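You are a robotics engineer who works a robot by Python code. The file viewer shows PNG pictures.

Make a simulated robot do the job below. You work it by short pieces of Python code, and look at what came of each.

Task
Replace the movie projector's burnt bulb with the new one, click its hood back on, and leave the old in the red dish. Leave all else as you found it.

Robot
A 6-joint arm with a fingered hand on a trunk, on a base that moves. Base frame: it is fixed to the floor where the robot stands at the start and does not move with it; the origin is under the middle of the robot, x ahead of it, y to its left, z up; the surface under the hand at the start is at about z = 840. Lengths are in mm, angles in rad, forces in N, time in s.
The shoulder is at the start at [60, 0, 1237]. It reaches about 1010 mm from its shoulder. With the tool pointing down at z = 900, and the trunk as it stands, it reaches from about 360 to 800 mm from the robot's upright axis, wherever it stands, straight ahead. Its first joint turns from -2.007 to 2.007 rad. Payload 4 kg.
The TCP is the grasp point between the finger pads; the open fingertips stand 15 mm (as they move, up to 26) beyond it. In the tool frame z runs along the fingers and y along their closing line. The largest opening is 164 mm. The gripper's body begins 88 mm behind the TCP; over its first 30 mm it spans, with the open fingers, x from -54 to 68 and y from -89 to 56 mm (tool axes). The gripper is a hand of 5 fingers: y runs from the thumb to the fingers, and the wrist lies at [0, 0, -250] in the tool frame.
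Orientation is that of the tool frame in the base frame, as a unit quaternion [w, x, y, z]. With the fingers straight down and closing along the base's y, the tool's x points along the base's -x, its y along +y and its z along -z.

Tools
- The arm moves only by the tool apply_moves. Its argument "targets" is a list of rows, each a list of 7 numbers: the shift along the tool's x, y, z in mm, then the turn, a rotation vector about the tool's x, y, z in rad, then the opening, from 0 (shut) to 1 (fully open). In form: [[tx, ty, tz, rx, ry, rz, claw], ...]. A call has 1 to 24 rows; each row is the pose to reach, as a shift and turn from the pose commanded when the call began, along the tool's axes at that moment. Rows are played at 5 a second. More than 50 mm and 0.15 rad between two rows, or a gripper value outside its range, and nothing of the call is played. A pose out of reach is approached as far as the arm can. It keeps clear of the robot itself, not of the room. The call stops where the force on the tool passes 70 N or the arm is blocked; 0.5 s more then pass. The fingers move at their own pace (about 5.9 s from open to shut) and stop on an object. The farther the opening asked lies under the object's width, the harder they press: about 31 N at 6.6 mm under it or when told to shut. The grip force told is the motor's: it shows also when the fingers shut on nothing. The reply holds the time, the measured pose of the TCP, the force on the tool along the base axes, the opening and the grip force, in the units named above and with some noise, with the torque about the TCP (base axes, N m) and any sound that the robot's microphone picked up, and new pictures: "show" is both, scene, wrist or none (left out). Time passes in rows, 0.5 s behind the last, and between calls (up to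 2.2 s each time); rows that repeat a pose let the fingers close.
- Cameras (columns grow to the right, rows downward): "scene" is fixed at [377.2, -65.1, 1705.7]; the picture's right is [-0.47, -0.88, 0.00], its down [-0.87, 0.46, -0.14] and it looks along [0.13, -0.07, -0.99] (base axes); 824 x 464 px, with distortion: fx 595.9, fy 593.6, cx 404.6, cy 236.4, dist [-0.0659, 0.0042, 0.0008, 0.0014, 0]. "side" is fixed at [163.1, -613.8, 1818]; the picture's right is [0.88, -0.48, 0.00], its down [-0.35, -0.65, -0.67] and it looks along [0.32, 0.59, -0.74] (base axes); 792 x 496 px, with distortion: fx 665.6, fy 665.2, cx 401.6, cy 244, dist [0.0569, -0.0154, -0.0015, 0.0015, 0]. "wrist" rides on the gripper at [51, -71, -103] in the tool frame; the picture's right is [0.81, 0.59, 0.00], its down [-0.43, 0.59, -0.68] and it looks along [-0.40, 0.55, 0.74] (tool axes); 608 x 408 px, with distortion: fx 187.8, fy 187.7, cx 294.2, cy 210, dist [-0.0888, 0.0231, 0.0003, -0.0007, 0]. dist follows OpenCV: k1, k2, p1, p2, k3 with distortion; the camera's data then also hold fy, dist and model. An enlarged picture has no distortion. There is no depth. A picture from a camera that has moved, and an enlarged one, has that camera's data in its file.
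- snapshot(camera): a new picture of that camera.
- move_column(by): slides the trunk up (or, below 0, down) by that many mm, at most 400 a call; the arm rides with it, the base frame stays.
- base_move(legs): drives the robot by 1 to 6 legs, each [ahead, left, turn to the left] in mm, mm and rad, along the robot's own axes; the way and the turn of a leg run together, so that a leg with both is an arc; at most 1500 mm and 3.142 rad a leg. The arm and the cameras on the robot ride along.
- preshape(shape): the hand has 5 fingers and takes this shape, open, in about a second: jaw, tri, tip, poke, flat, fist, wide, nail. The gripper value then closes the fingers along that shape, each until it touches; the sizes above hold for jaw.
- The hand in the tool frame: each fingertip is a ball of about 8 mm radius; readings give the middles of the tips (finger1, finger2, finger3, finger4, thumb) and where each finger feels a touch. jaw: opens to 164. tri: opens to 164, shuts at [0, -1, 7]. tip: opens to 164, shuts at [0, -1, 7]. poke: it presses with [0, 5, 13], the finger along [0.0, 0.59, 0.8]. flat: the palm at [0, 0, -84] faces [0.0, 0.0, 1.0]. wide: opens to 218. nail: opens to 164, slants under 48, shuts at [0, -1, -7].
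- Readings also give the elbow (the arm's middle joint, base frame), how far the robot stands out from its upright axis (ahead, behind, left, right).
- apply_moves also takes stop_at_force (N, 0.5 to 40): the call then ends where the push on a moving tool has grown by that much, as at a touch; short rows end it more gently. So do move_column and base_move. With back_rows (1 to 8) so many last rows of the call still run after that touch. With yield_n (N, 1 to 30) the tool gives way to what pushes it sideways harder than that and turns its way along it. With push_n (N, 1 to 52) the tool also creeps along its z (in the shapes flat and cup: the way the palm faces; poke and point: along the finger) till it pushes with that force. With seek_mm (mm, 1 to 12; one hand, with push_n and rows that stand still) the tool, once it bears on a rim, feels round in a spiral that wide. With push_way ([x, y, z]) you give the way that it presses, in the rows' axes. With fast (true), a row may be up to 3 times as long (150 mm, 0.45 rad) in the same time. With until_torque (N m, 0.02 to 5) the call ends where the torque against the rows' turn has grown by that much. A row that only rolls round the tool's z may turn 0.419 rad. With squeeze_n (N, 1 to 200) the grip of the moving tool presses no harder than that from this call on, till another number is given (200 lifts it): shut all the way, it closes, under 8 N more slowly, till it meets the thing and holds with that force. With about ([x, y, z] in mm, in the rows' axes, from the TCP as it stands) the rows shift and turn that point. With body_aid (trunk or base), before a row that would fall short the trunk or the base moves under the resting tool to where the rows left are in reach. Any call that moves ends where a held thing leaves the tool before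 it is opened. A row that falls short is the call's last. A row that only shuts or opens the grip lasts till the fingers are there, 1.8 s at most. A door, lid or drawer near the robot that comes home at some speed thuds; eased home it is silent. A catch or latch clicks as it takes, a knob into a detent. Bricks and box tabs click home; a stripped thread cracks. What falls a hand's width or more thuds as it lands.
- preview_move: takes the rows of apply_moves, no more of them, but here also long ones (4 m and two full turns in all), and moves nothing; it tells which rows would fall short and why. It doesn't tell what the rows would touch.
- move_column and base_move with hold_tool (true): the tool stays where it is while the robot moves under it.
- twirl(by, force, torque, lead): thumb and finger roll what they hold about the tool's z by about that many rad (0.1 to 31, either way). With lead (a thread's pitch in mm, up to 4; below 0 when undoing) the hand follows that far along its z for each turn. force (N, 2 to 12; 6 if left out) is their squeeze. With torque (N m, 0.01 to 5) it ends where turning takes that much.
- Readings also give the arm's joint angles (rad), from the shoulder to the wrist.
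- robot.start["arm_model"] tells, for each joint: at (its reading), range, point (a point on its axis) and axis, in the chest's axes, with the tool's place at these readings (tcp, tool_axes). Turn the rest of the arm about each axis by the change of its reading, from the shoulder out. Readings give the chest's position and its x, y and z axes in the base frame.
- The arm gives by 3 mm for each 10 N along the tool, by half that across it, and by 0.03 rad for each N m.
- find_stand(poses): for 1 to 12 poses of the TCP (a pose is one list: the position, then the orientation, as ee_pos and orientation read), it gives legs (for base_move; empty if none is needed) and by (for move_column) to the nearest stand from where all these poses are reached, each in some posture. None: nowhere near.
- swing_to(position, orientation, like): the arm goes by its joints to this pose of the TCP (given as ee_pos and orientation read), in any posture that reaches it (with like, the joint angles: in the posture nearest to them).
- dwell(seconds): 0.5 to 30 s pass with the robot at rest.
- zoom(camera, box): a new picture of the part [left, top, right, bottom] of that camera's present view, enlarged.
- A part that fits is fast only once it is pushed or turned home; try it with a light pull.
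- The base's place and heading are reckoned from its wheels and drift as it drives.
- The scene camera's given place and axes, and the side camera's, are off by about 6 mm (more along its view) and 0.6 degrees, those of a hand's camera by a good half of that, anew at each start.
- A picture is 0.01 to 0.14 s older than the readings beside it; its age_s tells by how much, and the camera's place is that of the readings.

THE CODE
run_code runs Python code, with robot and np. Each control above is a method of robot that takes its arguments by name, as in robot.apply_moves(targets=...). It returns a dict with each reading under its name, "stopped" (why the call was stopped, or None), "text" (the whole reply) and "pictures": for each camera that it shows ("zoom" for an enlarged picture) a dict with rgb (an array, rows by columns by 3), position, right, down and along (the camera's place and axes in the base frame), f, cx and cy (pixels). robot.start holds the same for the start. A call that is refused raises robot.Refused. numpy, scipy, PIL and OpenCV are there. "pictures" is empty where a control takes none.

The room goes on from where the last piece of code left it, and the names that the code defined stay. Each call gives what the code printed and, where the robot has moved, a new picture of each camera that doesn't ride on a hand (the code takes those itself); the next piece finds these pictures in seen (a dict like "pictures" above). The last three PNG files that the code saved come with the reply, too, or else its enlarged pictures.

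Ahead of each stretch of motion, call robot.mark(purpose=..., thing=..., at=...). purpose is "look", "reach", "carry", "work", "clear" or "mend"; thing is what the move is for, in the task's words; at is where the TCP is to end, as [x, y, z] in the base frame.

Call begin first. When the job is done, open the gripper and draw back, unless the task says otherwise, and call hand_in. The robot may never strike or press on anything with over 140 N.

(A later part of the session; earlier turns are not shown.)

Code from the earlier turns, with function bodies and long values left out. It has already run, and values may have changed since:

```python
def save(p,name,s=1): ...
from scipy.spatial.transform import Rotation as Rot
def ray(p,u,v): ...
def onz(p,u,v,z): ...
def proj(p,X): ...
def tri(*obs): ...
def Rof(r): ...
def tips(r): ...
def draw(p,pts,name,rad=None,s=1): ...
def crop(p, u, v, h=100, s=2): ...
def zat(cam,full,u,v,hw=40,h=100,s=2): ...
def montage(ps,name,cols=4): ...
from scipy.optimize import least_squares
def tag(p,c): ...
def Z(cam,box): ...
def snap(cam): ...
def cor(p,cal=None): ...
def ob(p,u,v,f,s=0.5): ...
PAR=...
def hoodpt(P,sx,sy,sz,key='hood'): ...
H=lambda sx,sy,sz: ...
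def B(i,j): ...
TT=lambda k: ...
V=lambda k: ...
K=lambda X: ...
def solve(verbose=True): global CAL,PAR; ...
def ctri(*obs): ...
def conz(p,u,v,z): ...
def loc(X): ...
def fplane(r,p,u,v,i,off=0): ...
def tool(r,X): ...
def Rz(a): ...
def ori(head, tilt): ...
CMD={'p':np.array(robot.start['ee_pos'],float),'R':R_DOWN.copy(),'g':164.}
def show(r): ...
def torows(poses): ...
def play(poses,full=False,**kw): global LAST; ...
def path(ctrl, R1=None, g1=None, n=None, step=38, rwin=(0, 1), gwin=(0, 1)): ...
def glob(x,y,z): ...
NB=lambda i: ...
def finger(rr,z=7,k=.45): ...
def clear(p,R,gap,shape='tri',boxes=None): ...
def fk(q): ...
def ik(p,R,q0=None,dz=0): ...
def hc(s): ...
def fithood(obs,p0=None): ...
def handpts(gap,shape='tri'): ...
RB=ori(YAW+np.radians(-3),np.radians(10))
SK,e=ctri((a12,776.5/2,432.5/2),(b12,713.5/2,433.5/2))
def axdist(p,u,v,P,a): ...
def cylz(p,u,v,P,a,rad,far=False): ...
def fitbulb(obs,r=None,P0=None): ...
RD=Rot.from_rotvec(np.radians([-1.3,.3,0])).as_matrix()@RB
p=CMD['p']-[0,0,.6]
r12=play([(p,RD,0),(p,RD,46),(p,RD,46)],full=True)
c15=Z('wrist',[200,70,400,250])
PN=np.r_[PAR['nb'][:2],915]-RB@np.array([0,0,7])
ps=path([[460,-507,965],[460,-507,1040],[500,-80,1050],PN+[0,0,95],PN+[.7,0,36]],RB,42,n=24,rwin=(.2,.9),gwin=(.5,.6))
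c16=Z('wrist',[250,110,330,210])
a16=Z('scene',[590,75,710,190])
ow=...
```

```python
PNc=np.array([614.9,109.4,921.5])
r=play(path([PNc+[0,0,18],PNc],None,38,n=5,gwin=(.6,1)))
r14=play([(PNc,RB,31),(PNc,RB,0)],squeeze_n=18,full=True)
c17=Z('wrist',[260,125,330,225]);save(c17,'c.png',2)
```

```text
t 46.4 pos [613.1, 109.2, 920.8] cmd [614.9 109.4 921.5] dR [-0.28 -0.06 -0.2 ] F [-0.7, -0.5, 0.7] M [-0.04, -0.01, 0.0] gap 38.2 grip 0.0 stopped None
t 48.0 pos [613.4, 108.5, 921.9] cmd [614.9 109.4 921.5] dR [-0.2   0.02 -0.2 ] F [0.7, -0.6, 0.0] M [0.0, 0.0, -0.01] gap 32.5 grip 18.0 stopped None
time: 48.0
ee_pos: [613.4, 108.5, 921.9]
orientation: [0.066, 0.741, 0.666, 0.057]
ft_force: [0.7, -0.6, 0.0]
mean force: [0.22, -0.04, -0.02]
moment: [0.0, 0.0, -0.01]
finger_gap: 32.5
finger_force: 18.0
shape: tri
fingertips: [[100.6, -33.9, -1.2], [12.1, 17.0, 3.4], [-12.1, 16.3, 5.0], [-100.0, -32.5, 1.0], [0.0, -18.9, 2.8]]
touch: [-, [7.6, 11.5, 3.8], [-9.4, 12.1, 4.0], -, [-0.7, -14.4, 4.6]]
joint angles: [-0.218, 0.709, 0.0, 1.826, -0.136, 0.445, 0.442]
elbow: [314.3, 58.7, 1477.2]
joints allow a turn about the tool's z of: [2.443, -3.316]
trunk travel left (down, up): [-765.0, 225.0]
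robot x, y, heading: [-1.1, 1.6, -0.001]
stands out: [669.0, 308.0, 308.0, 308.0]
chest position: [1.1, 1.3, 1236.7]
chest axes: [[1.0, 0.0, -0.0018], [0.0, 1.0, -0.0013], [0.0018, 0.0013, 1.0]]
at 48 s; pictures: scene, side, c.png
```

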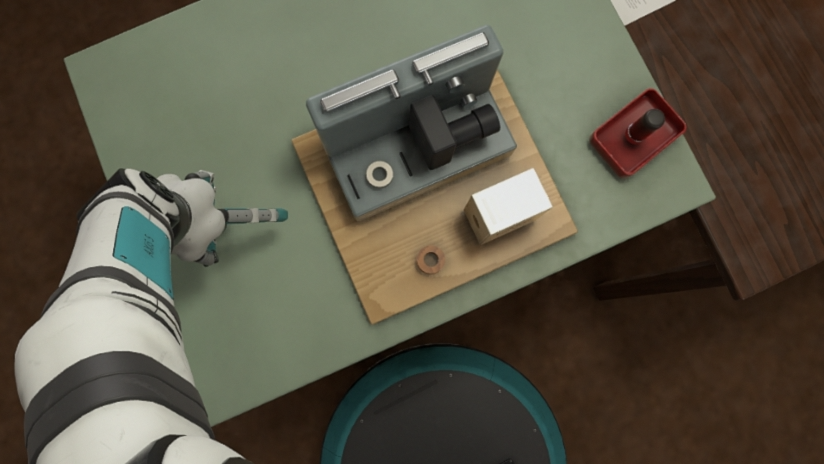

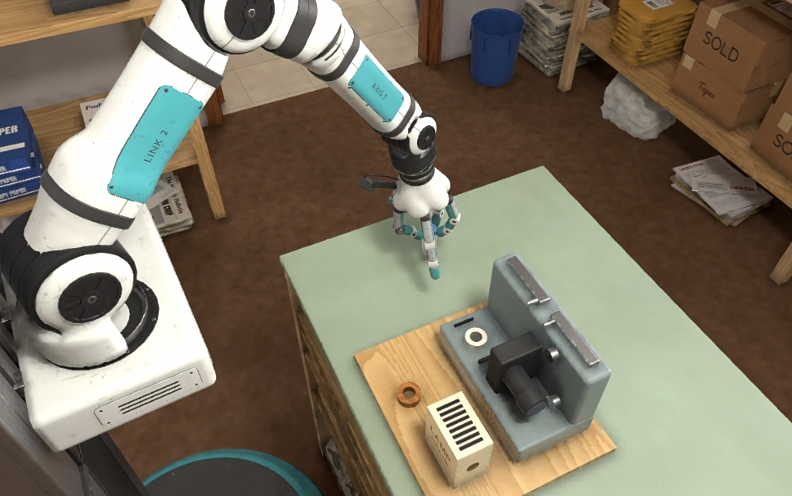

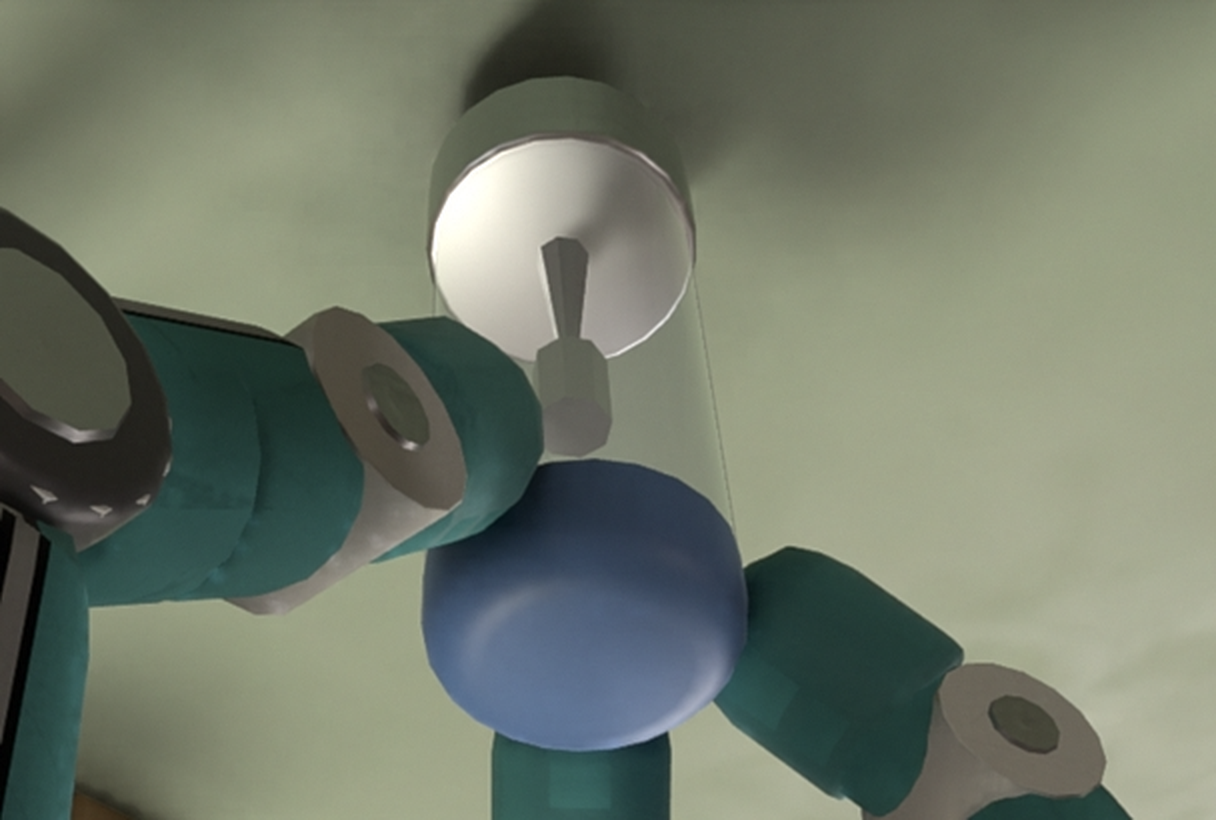

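```python
PS=np.r_[SK[:2],0]+[-.3,.3,0]
ps=path([PNc+[0,0,50],[585,60,1045],PS+[-8,10,1050],PS+[0,0,1005]],n=16)
print(np.array([p for p,_,g in ps]).round(0).tolist())
print([clear(p,R,28,'held') for p,R,g in ps[5:]])
robot.mark(purpose='carry',thing='new bulb',at=[float(x) for x in PS+[0,0,985]])
r15=play(ps,full=True)
c18=Z('wrist',[255,110,335,225]);save(c18,'c.png',2)
b18=Z('side',[445,295,510,355]);save(b18,'b.png',2)
```

```text
[[615.0, 109.0, 925.0], [615.0, 109.0, 936.0], [613.0, 107.0, 953.0], [609.0, 100.0, 977.0], [602.0, 89.0, 1002.0], [593.0, 71.0, 1023.0], [586.0, 46.0, 1035.0], [579.0, 20.0, 1043.0], [574.0, -8.0, 1046.0], [569.0, -36.0, 1048.0], [565.0, -65.0, 1047.0], [561.0, -92.0, 1042.0], [560.0, -115.0, 1031.0], [561.0, -127.0, 1018.0], [562.0, -131.0, 1008.0], [563.0, -132.0, 1005.0]]
[{}, {}, {}, {}, {}, {}, {}, {}, {'body': (14.8, 1, 22)}, {'body': (10.8, 1, 19), 'pin': (13.7, 2, 15), 'gate': (8.9, 3, 35)}, {'body': (9.3, 1, 18), 'pin': (11.3, 2, 11), 'gate': (6.3, 3, 35)}]
t 51.6 pos [563.0, -133.2, 1005.6] cmd [ 562.53 -132.28 1005.  ] dR [ 0.04  0.09 -0.02] F [-0.3, -0.8, -0.2] M [-0.01, -0.02, 0.0] gap 31.8 grip 18.1 stopped None
time: 51.6
ee_pos: [563.0, -133.2, 1005.6]
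orientation: [0.064, 0.74, 0.667, 0.058]
ft_force: [-0.3, -0.8, -0.2]
moment: [-0.01, -0.02, 0.0]
finger_gap: 31.8
finger_force: 18.1
shape: tri
fingertips: [[95.6, -30.8, 2.7], [12.2, 16.0, 5.2], [-11.0, 16.2, 3.3], [-88.7, -29.4, 5.0], [0.0, -18.9, 2.8]]
touch: [-, [8.7, 11.2, 4.0], [-8.4, 12.5, 3.6], -, [-0.4, -14.2, 4.8]]
joint angles: [0.274, 0.445, 0.0, 2.004, 0.058, 0.522, -0.216]
elbow: [242.4, -48.9, 1540.1]
joints allow a turn about the tool's z of: [3.142, -2.793]
trunk travel left (down, up): [-765.0, 225.0]
robot x, y, heading: [-1.1, 1.6, -0.001]
stands out: [617.0, 308.0, 308.0, 308.0]
chest position: [1.5, 0.7, 1236.5]
chest axes: [[1.0, 0.0, -0.0014], [0.0, 1.0, -0.0003], [0.0014, 0.0003, 1.0]]
at 52 s; pictures: scene, side, c.png, b.png
```

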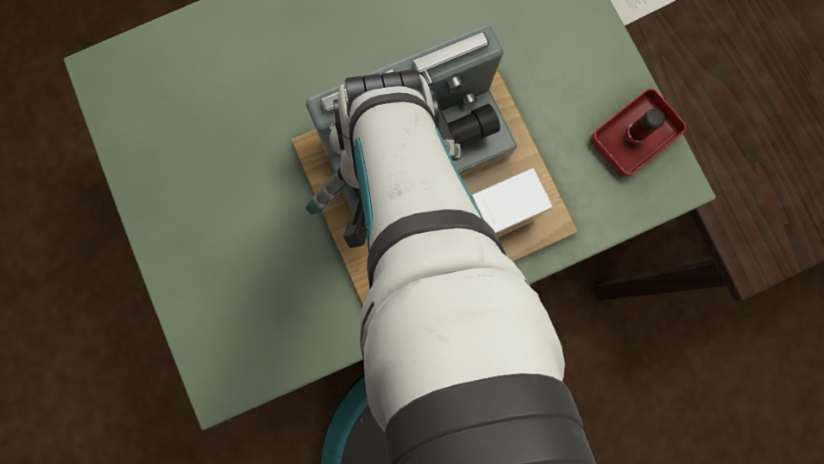

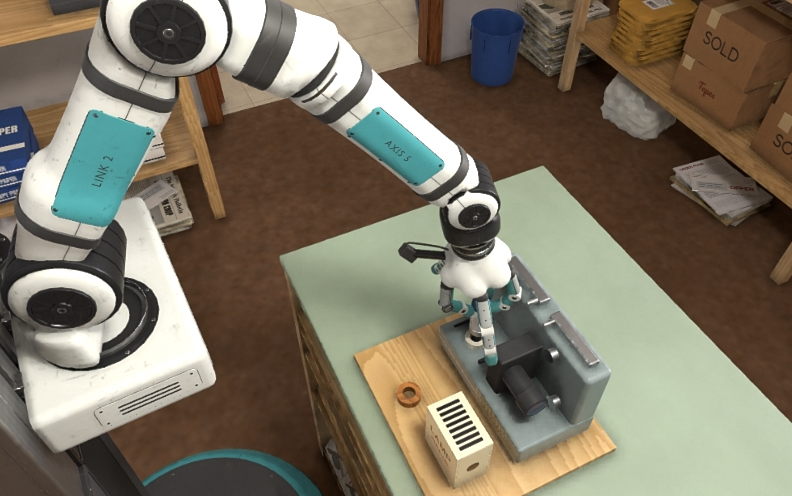

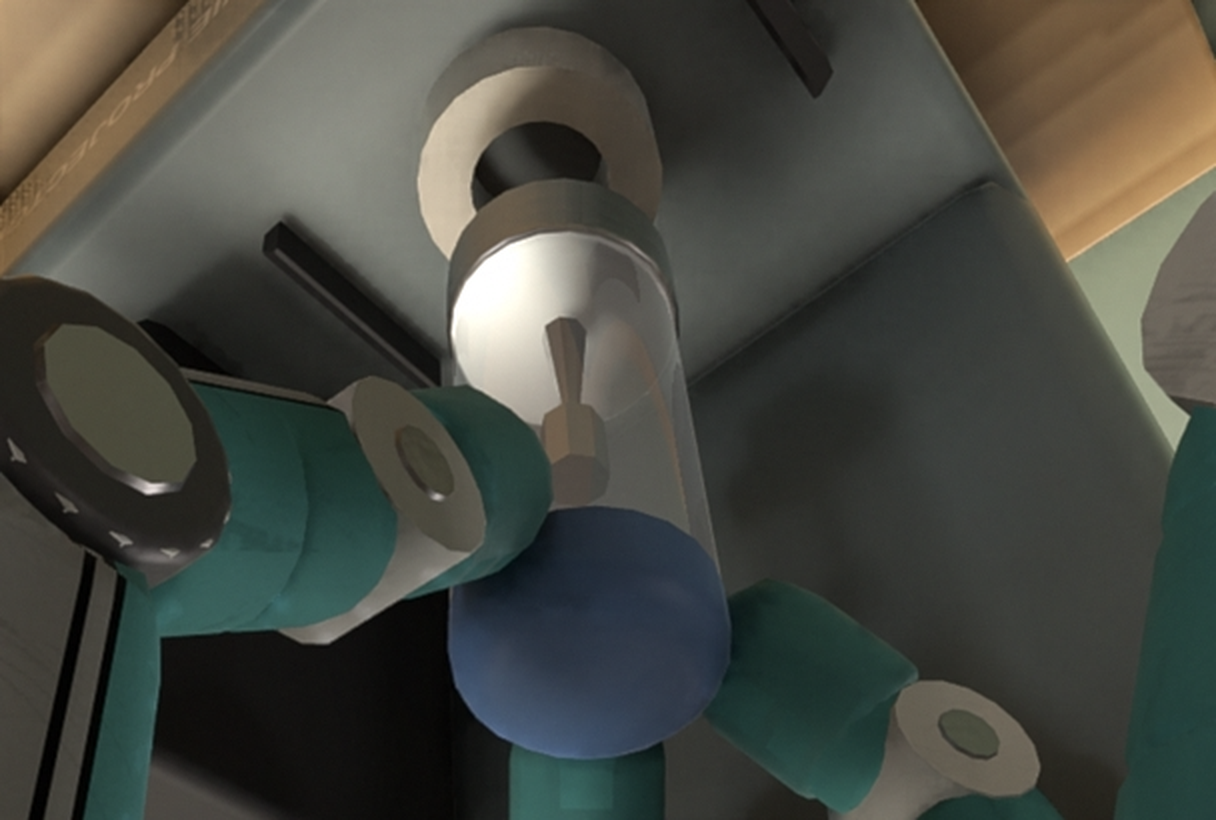

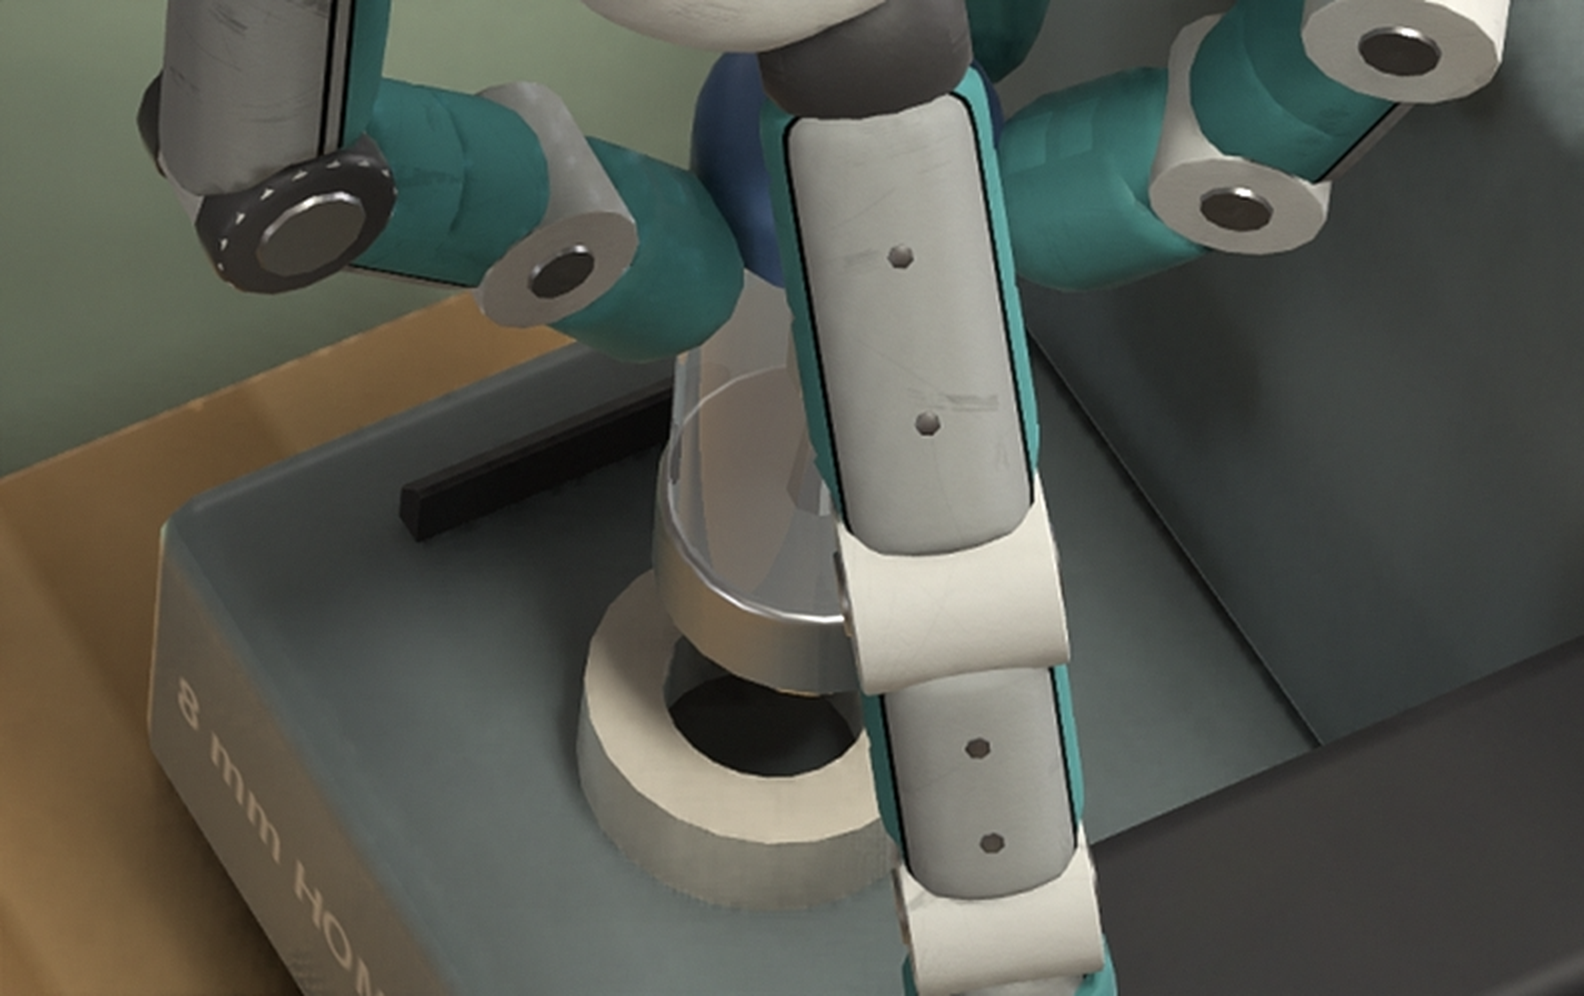

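```python
def fitcircle(p,pts,z):
    X=np.array([conz(p,u/2,v/2,z)[:2] for u,v in pts]);s=least_squares(lambda x:np.linalg.norm(X-x[:2],axis=1)-x[2],np.r_[X.mean(0),12]);return s.x
print('SK',SK)
sw=fitcircle(c18,[(440,248),(422,215),(418,175),(428,135),(460,95),(500,72),(545,66),(590,75),(630,104),(655,145),(661,190)],SK[2]);print(sw)
print(fitcircle(c18,[(475,208),(472,180),(482,152),(505,130),(540,121),(570,127),(595,146),(608,178)],SK[2]))
print(fitcircle(b18,[(650,572),(610,607),(586,665),(592,730),(630,785),(700,830),(780,843),(860,830)],SK[2]))
c18s=dict(c18);c18s['position']=c18['position']+np.r_[SK[:2]-sw[:2],0]
ow=[(c18s,'rim',[(451,330),(460,290),(485,255),(520,235),(560,229),(605,238),(640,260),(668,300),(640,402),(610,420),(460,368)]),(c18s,'cb',[(475,215),(505,190),(545,180),(590,182),(625,198),(650,220)]),(c18s,'cap',[(560,509),(600,507),(650,515),(690,535),(712,560)]),(c18s,'sil',[(449,620),(690,410),(715,550),(454,375)])]
os_=[(b18,'rim',[(780,368),(725,385),(685,420),(668,475),(678,535),(710,582),(760,611),(820,620)]),(b18,'cb',[(670,618),(710,660),(760,684),(845,692)]),(b18,'cap',[(750,271),(780,287)]),(b18,'sil',[(676,370),(692,160)])]
fitbulb(ow);fitbulb(os_)
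nP,na=fitbulb(ow+os_);print('offset',nP-SK)
```

```text
SK [ 562.83 -132.58  915.01]
[ 562.93 -133.83   17.75]
[ 562.83 -133.74   10.02]
[ 562.69 -132.45   17.75]
foot [ 565.53 -133.11  925.09] grip pt [ 562.33 -133.3   999.02] tool [-0.17 -1.78  6.36] lean of top deg [-2.48 -0.15] rms 0.21 sd [0.16 0.12 0.34 0.12 0.1 ]
foot [ 565.68 -133.46  924.67] grip pt [ 562.93 -133.45  998.62] tool [-0.26 -1.25  6.87] lean of top deg [-2.13  0.01] rms 0.17 sd [1.57 2.03 3.69 0.16 0.19]
foot [ 565.71 -133.32  924.58] grip pt [ 562.83 -133.5   998.52] tool [-0.32 -1.35  6.95] lean of top deg [-2.23 -0.14] rms 0.21 sd [0.07 0.06 0.08 0.08 0.08]
offset [ 2.88 -0.74  9.57]
at 52 s; pictures: none, as the robot has not moved
```

```python
RI=Rot.from_rotvec(np.radians([-.1,1.9,0])).as_matrix()@RB
PI=CMD['p']*[1,1,0]+[-.1,.7,0]
robot.mark(purpose='work',thing='new bulb',at=[float(x) for x in PI+[0,0,982]])
r16=play([(PI+[0,0,z],RI,0) for z in (1002,999,996,993,990,987,985,983.5,982,980.5,979,978)],stop_at_force=8,full=True)
c19=Z('wrist',[255,110,335,225]);save(c19,'c.png',2)
b19=Z('side',[445,295,510,355]);save(b19,'b.png',2)
```

```text
t 54.5 pos [562.5, -133.5, 984.5] cmd [ 562.5 -133.5  984.5] dR [-0.26 -0.17 -0.14] F [1.0, 0.3, 1.7] M [0.01, 0.02, 0.02] gap 32.2 grip 18.0 stopped stopped in row 12: the force on the tool changed by as much as was asked; the commanded pose now lies on the row's line, as far along as the tool got
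time: 54.5
ee_pos: [562.5, -133.5, 984.5]
orientation: [0.057, 0.741, 0.667, 0.045]
ft_force: [1.0, 0.3, 1.7]
moment: [0.01, 0.02, 0.02]
finger_gap: 32.2
finger_force: 18.0
shape: tri
fingertips: [[95.6, -30.8, 2.7], [12.1, 17.0, 4.8], [-11.6, 15.9, 4.8], [-88.7, -29.4, 5.0], [0.0, -18.9, 2.8]]
touch: [-, [8.6, 13.5, 3.9], [-9.3, 11.5, 3.0], -, [-0.3, -14.3, 3.9]]
joint angles: [0.265, 0.501, 0.0, 1.981, 0.028, 0.515, -0.185]
elbow: [256.9, -54.9, 1527.5]
joints allow a turn about the tool's z of: [3.142, -2.793]
trunk travel left (down, up): [-765.0, 225.0]
robot x, y, heading: [-1.1, 1.6, -0.001]
stands out: [619.0, 308.0, 308.0, 308.0]
chest position: [1.5, 0.9, 1236.4]
chest axes: [[1.0, 0.0, -0.0014], [0.0, 1.0, -0.0004], [0.0014, 0.0004, 1.0]]
heard: snap
stopped in row 12: the force on the tool changed by as much as was asked; the commanded pose now lies on the row's line, as far along as the tool got
at 55 s; pictures: scene, side, c.png, b.png
```

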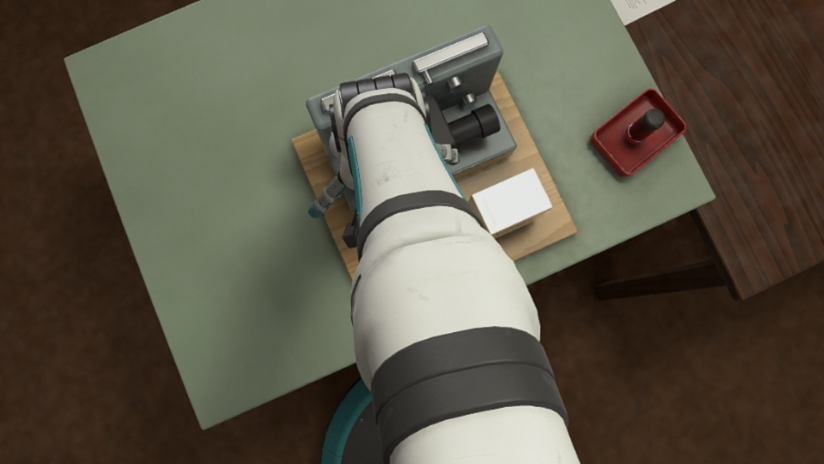

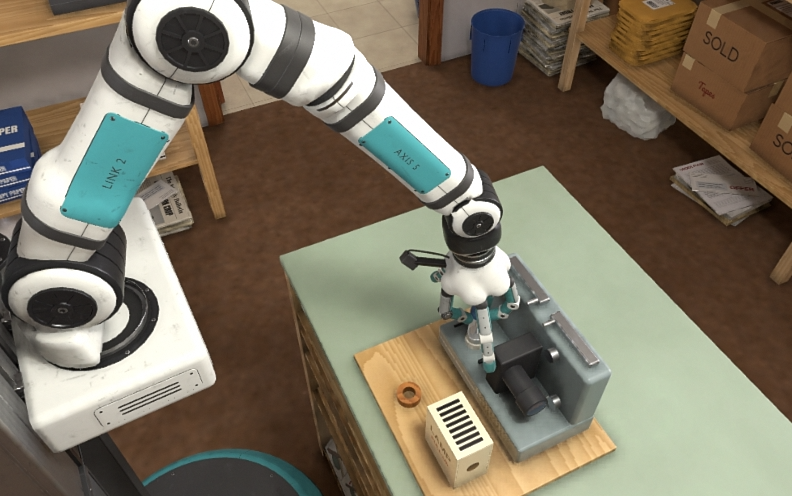

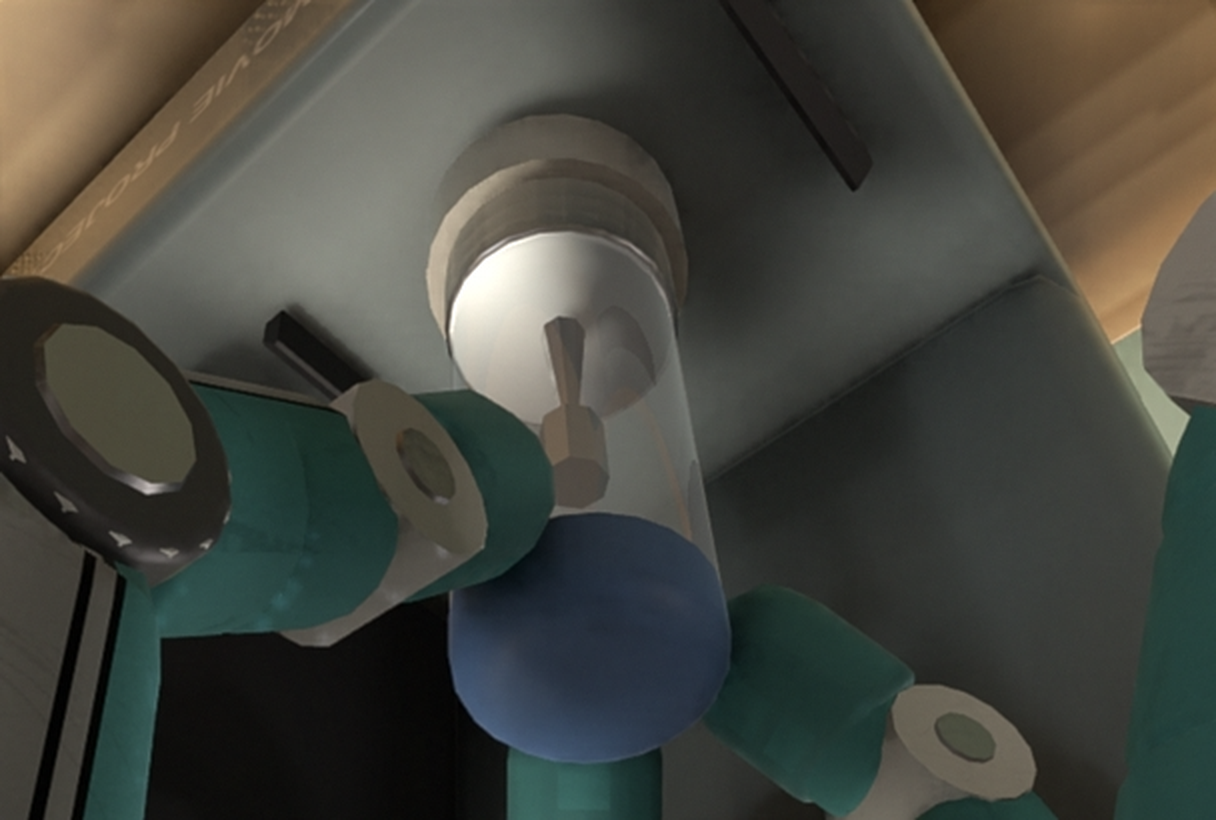

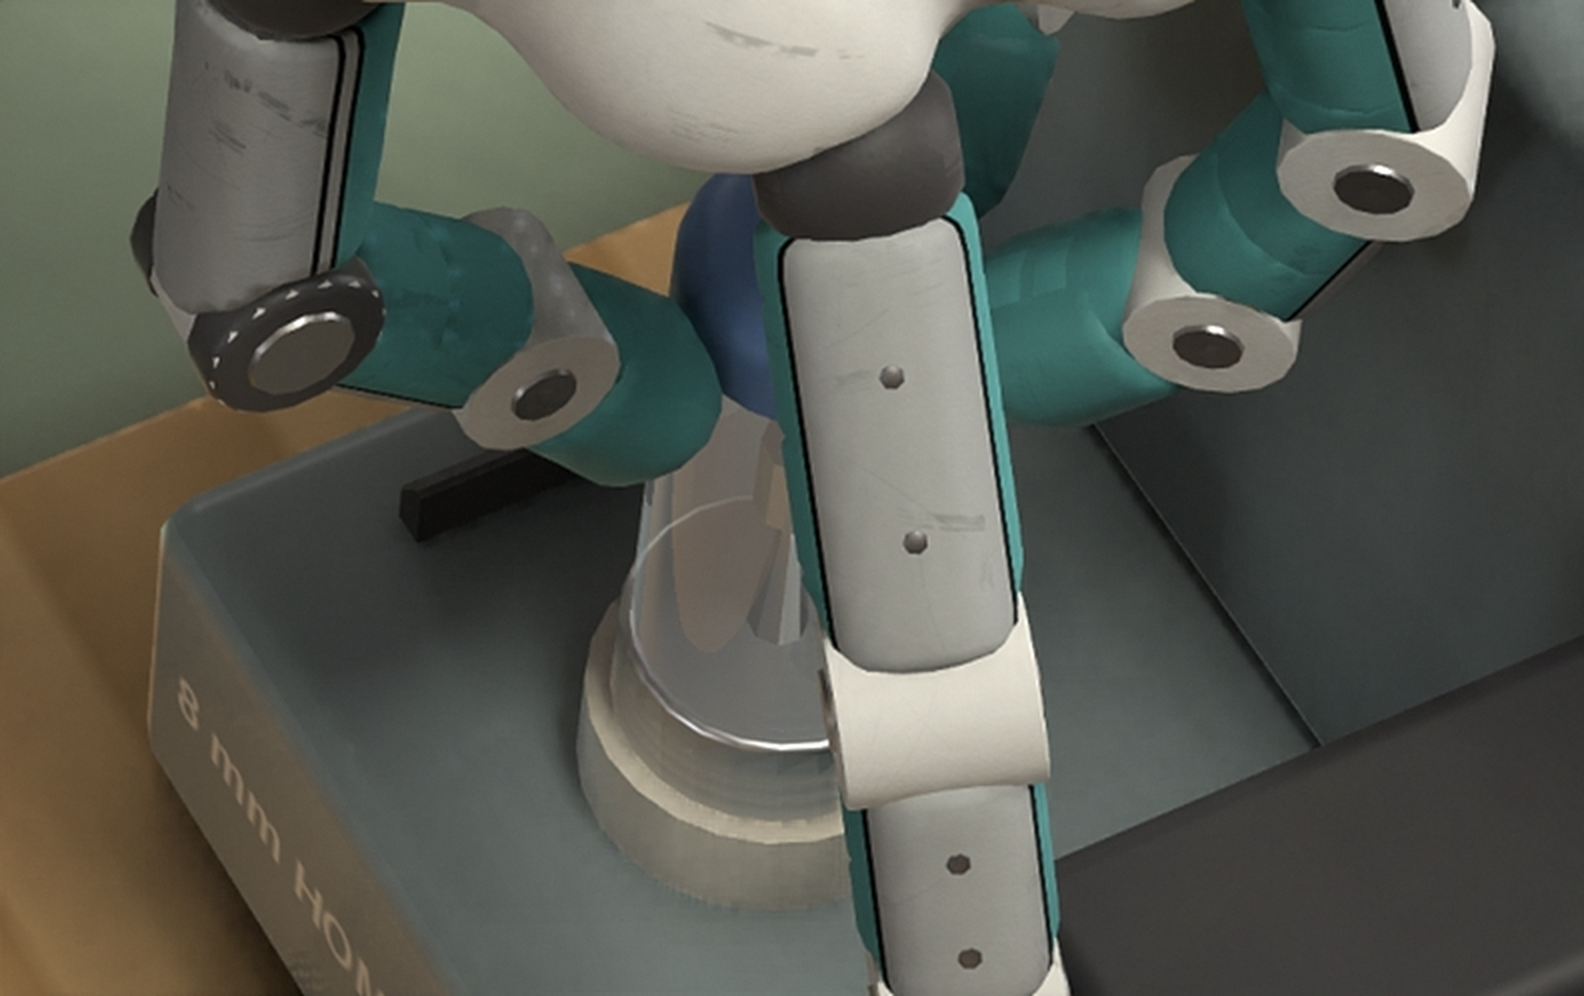

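```python
CMD['p']=PI+[0,0,983.8];p=CMD['p'].copy()
r17=play([(p+[0,0,dz],RI,0) for dz in (1,2,2,2)],stop_at_force=4,full=True)
b20=Z('side',[445,295,510,355]);save(b20,'b.png',2)
```

```text
t 55.5 pos [562.4, -133.6, 985.0] cmd [ 562.43 -131.58  985.8 ] dR [-0.26 -0.17 -0.14] F [2.3, 0.7, -2.4] M [0.02, -0.01, -0.04] gap 32.0 grip 17.9 stopped None
time: 55.5
ee_pos: [562.4, -133.6, 985.0]
orientation: [0.057, 0.741, 0.667, 0.045]
ft_force: [2.3, 0.7, -2.4]
mean force: [1.89, 0.35, -1.72]
moment: [0.02, -0.01, -0.04]
finger_gap: 32.0
finger_force: 17.9
shape: tri
fingertips: [[95.6, -30.8, 2.7], [12.1, 17.0, 4.8], [-11.6, 15.9, 4.8], [-88.7, -29.4, 5.0], [0.0, -18.9, 2.8]]
touch: [-, [9.5, 11.8, 3.8], [-8.9, 11.9, 4.1], -, [-0.1, -14.3, 4.0]]
joint angles: [0.265, 0.497, 0.0, 1.983, 0.028, 0.515, -0.185]
elbow: [256.9, -54.9, 1527.5]
joints allow a turn about the tool's z of: [3.142, -2.793]
trunk travel left (down, up): [-765.0, 225.0]
robot x, y, heading: [-1.1, 1.6, -0.001]
stands out: [618.0, 308.0, 308.0, 308.0]
chest position: [2.0, 0.7, 1236.4]
chest axes: [[1.0, 0.0, -0.0018], [0.0, 1.0, -0.0003], [0.0018, 0.0003, 1.0]]
at 56 s; pictures: scene, side, b.png
```

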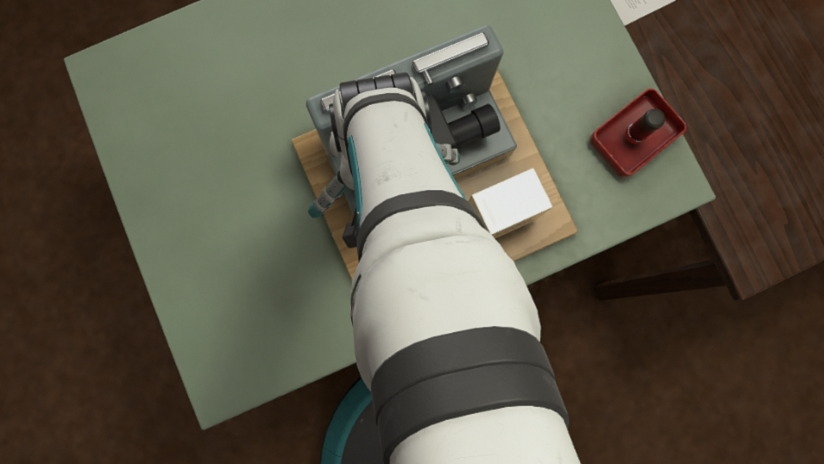

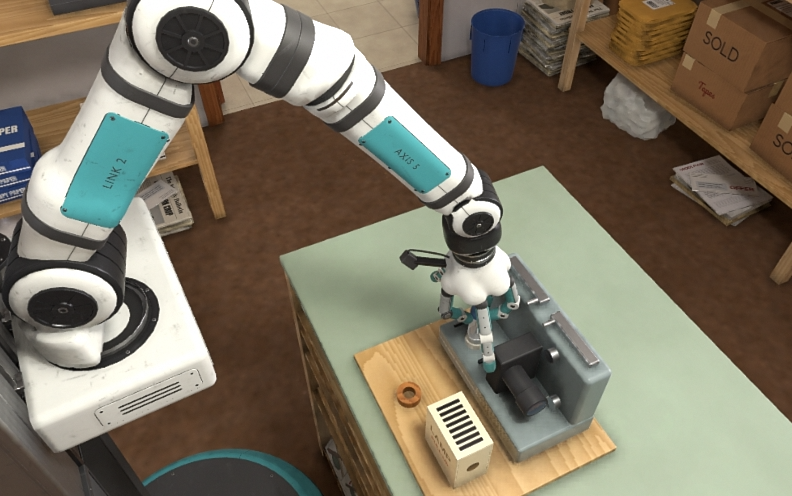

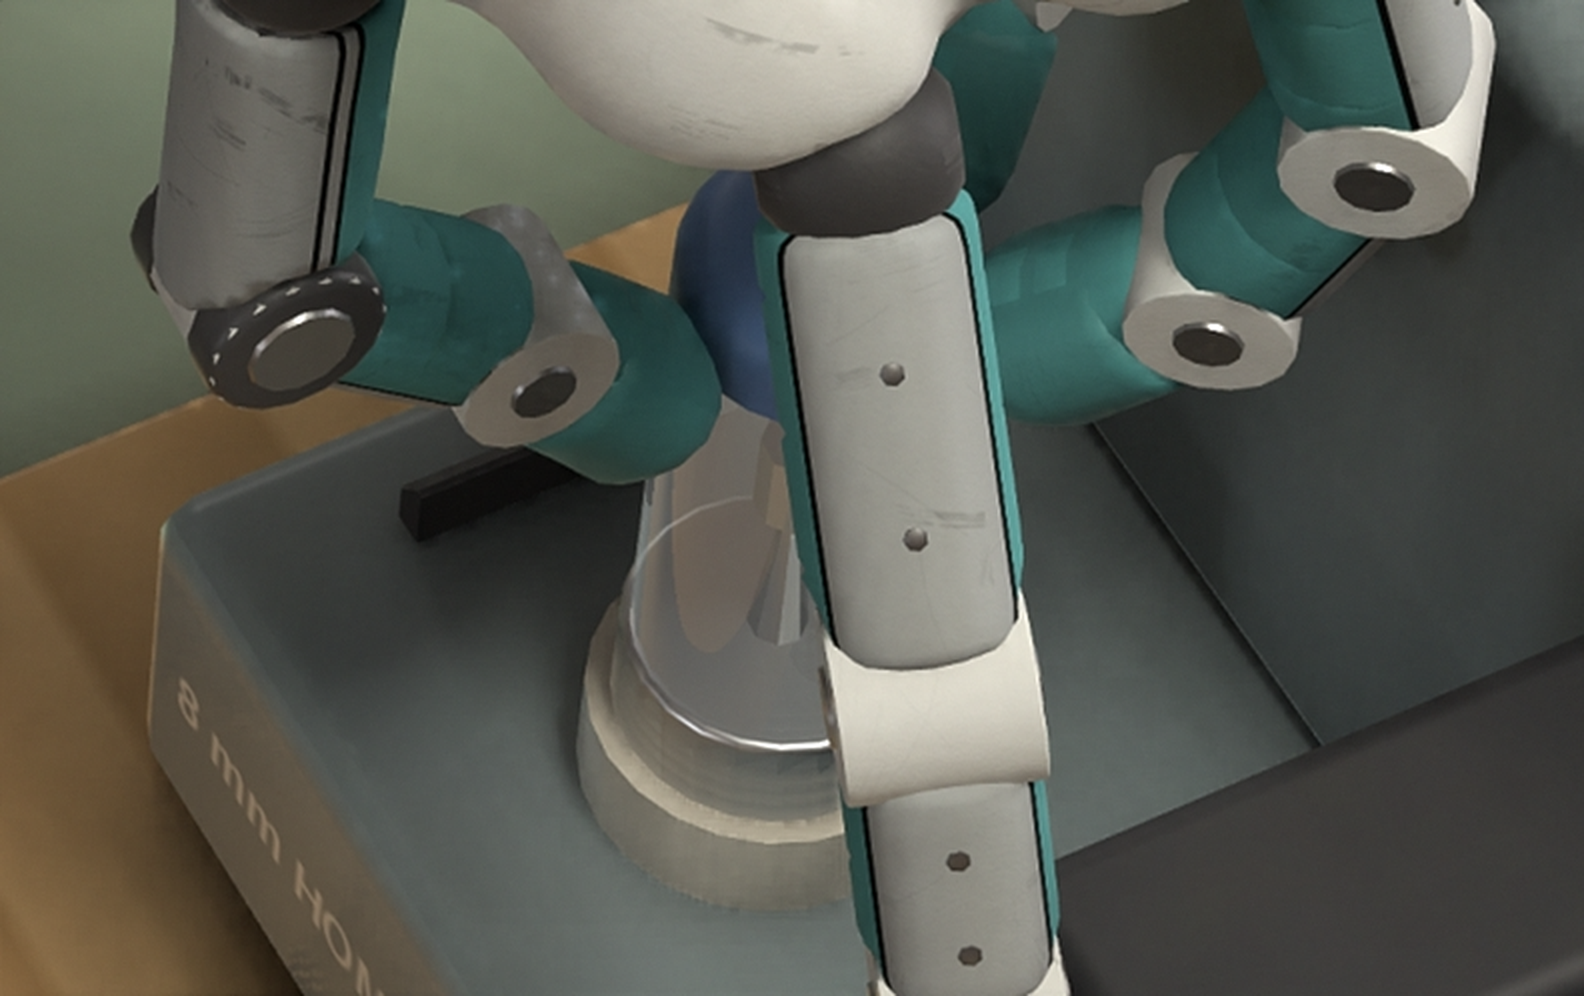

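```python
p=PI+[.5,0,984.3]
robot.mark(purpose='clear',thing='new bulb',at=[float(x) for x in p+[-2,0,45]])
r18=play([(p,RI,0),(p,RI,37),(p,RI,37)],full=True)
c21=Z('wrist',[255,110,335,225]);save(c21,'c.png',2)
b21=Z('side',[410,385,510,492]);save(b21,'b.png',2)
a21=Z('scene',[460,160,570,250]);save(a21,'a.png',2)
```

```text
t 57.7 pos [561.9, -132.5, 984.9] cmd [ 562.93 -131.58  984.3 ] dR [-0.26 -0.17 -0.14] F [0.2, -0.9, -0.6] M [-0.02, 0.02, -0.01] gap 38.0 grip 0.0 stopped None
time: 57.7
ee_pos: [561.9, -132.5, 984.9]
orientation: [0.057, 0.741, 0.667, 0.045]
ft_force: [0.2, -0.9, -0.6]
mean force: [0.16, -0.08, 0.1]
moment: [-0.02, 0.02, -0.01]
finger_gap: 38.0
finger_force: 0.0
shape: tri
fingertips: [[107.9, -35.2, -7.6], [15.3, 21.1, 6.1], [-15.3, 21.1, 6.4], [-113.6, -36.9, -10.4], [0.2, -26.4, 6.3]]
joint angles: [0.265, 0.501, 0.0, 1.983, 0.028, 0.513, -0.183]
elbow: [256.9, -54.9, 1527.5]
joints allow a turn about the tool's z of: [3.142, -2.793]
trunk travel left (down, up): [-765.0, 225.0]
robot x, y, heading: [-1.1, 1.6, -0.001]
stands out: [621.0, 308.0, 308.0, 308.0]
chest position: [1.5, 0.7, 1236.5]
chest axes: [[1.0, 0.0, -0.0014], [0.0, 1.0, -0.0003], [0.0014, 0.0003, 1.0]]
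at 58 s; pictures: scene, side, c.png, b.png, a.png
```

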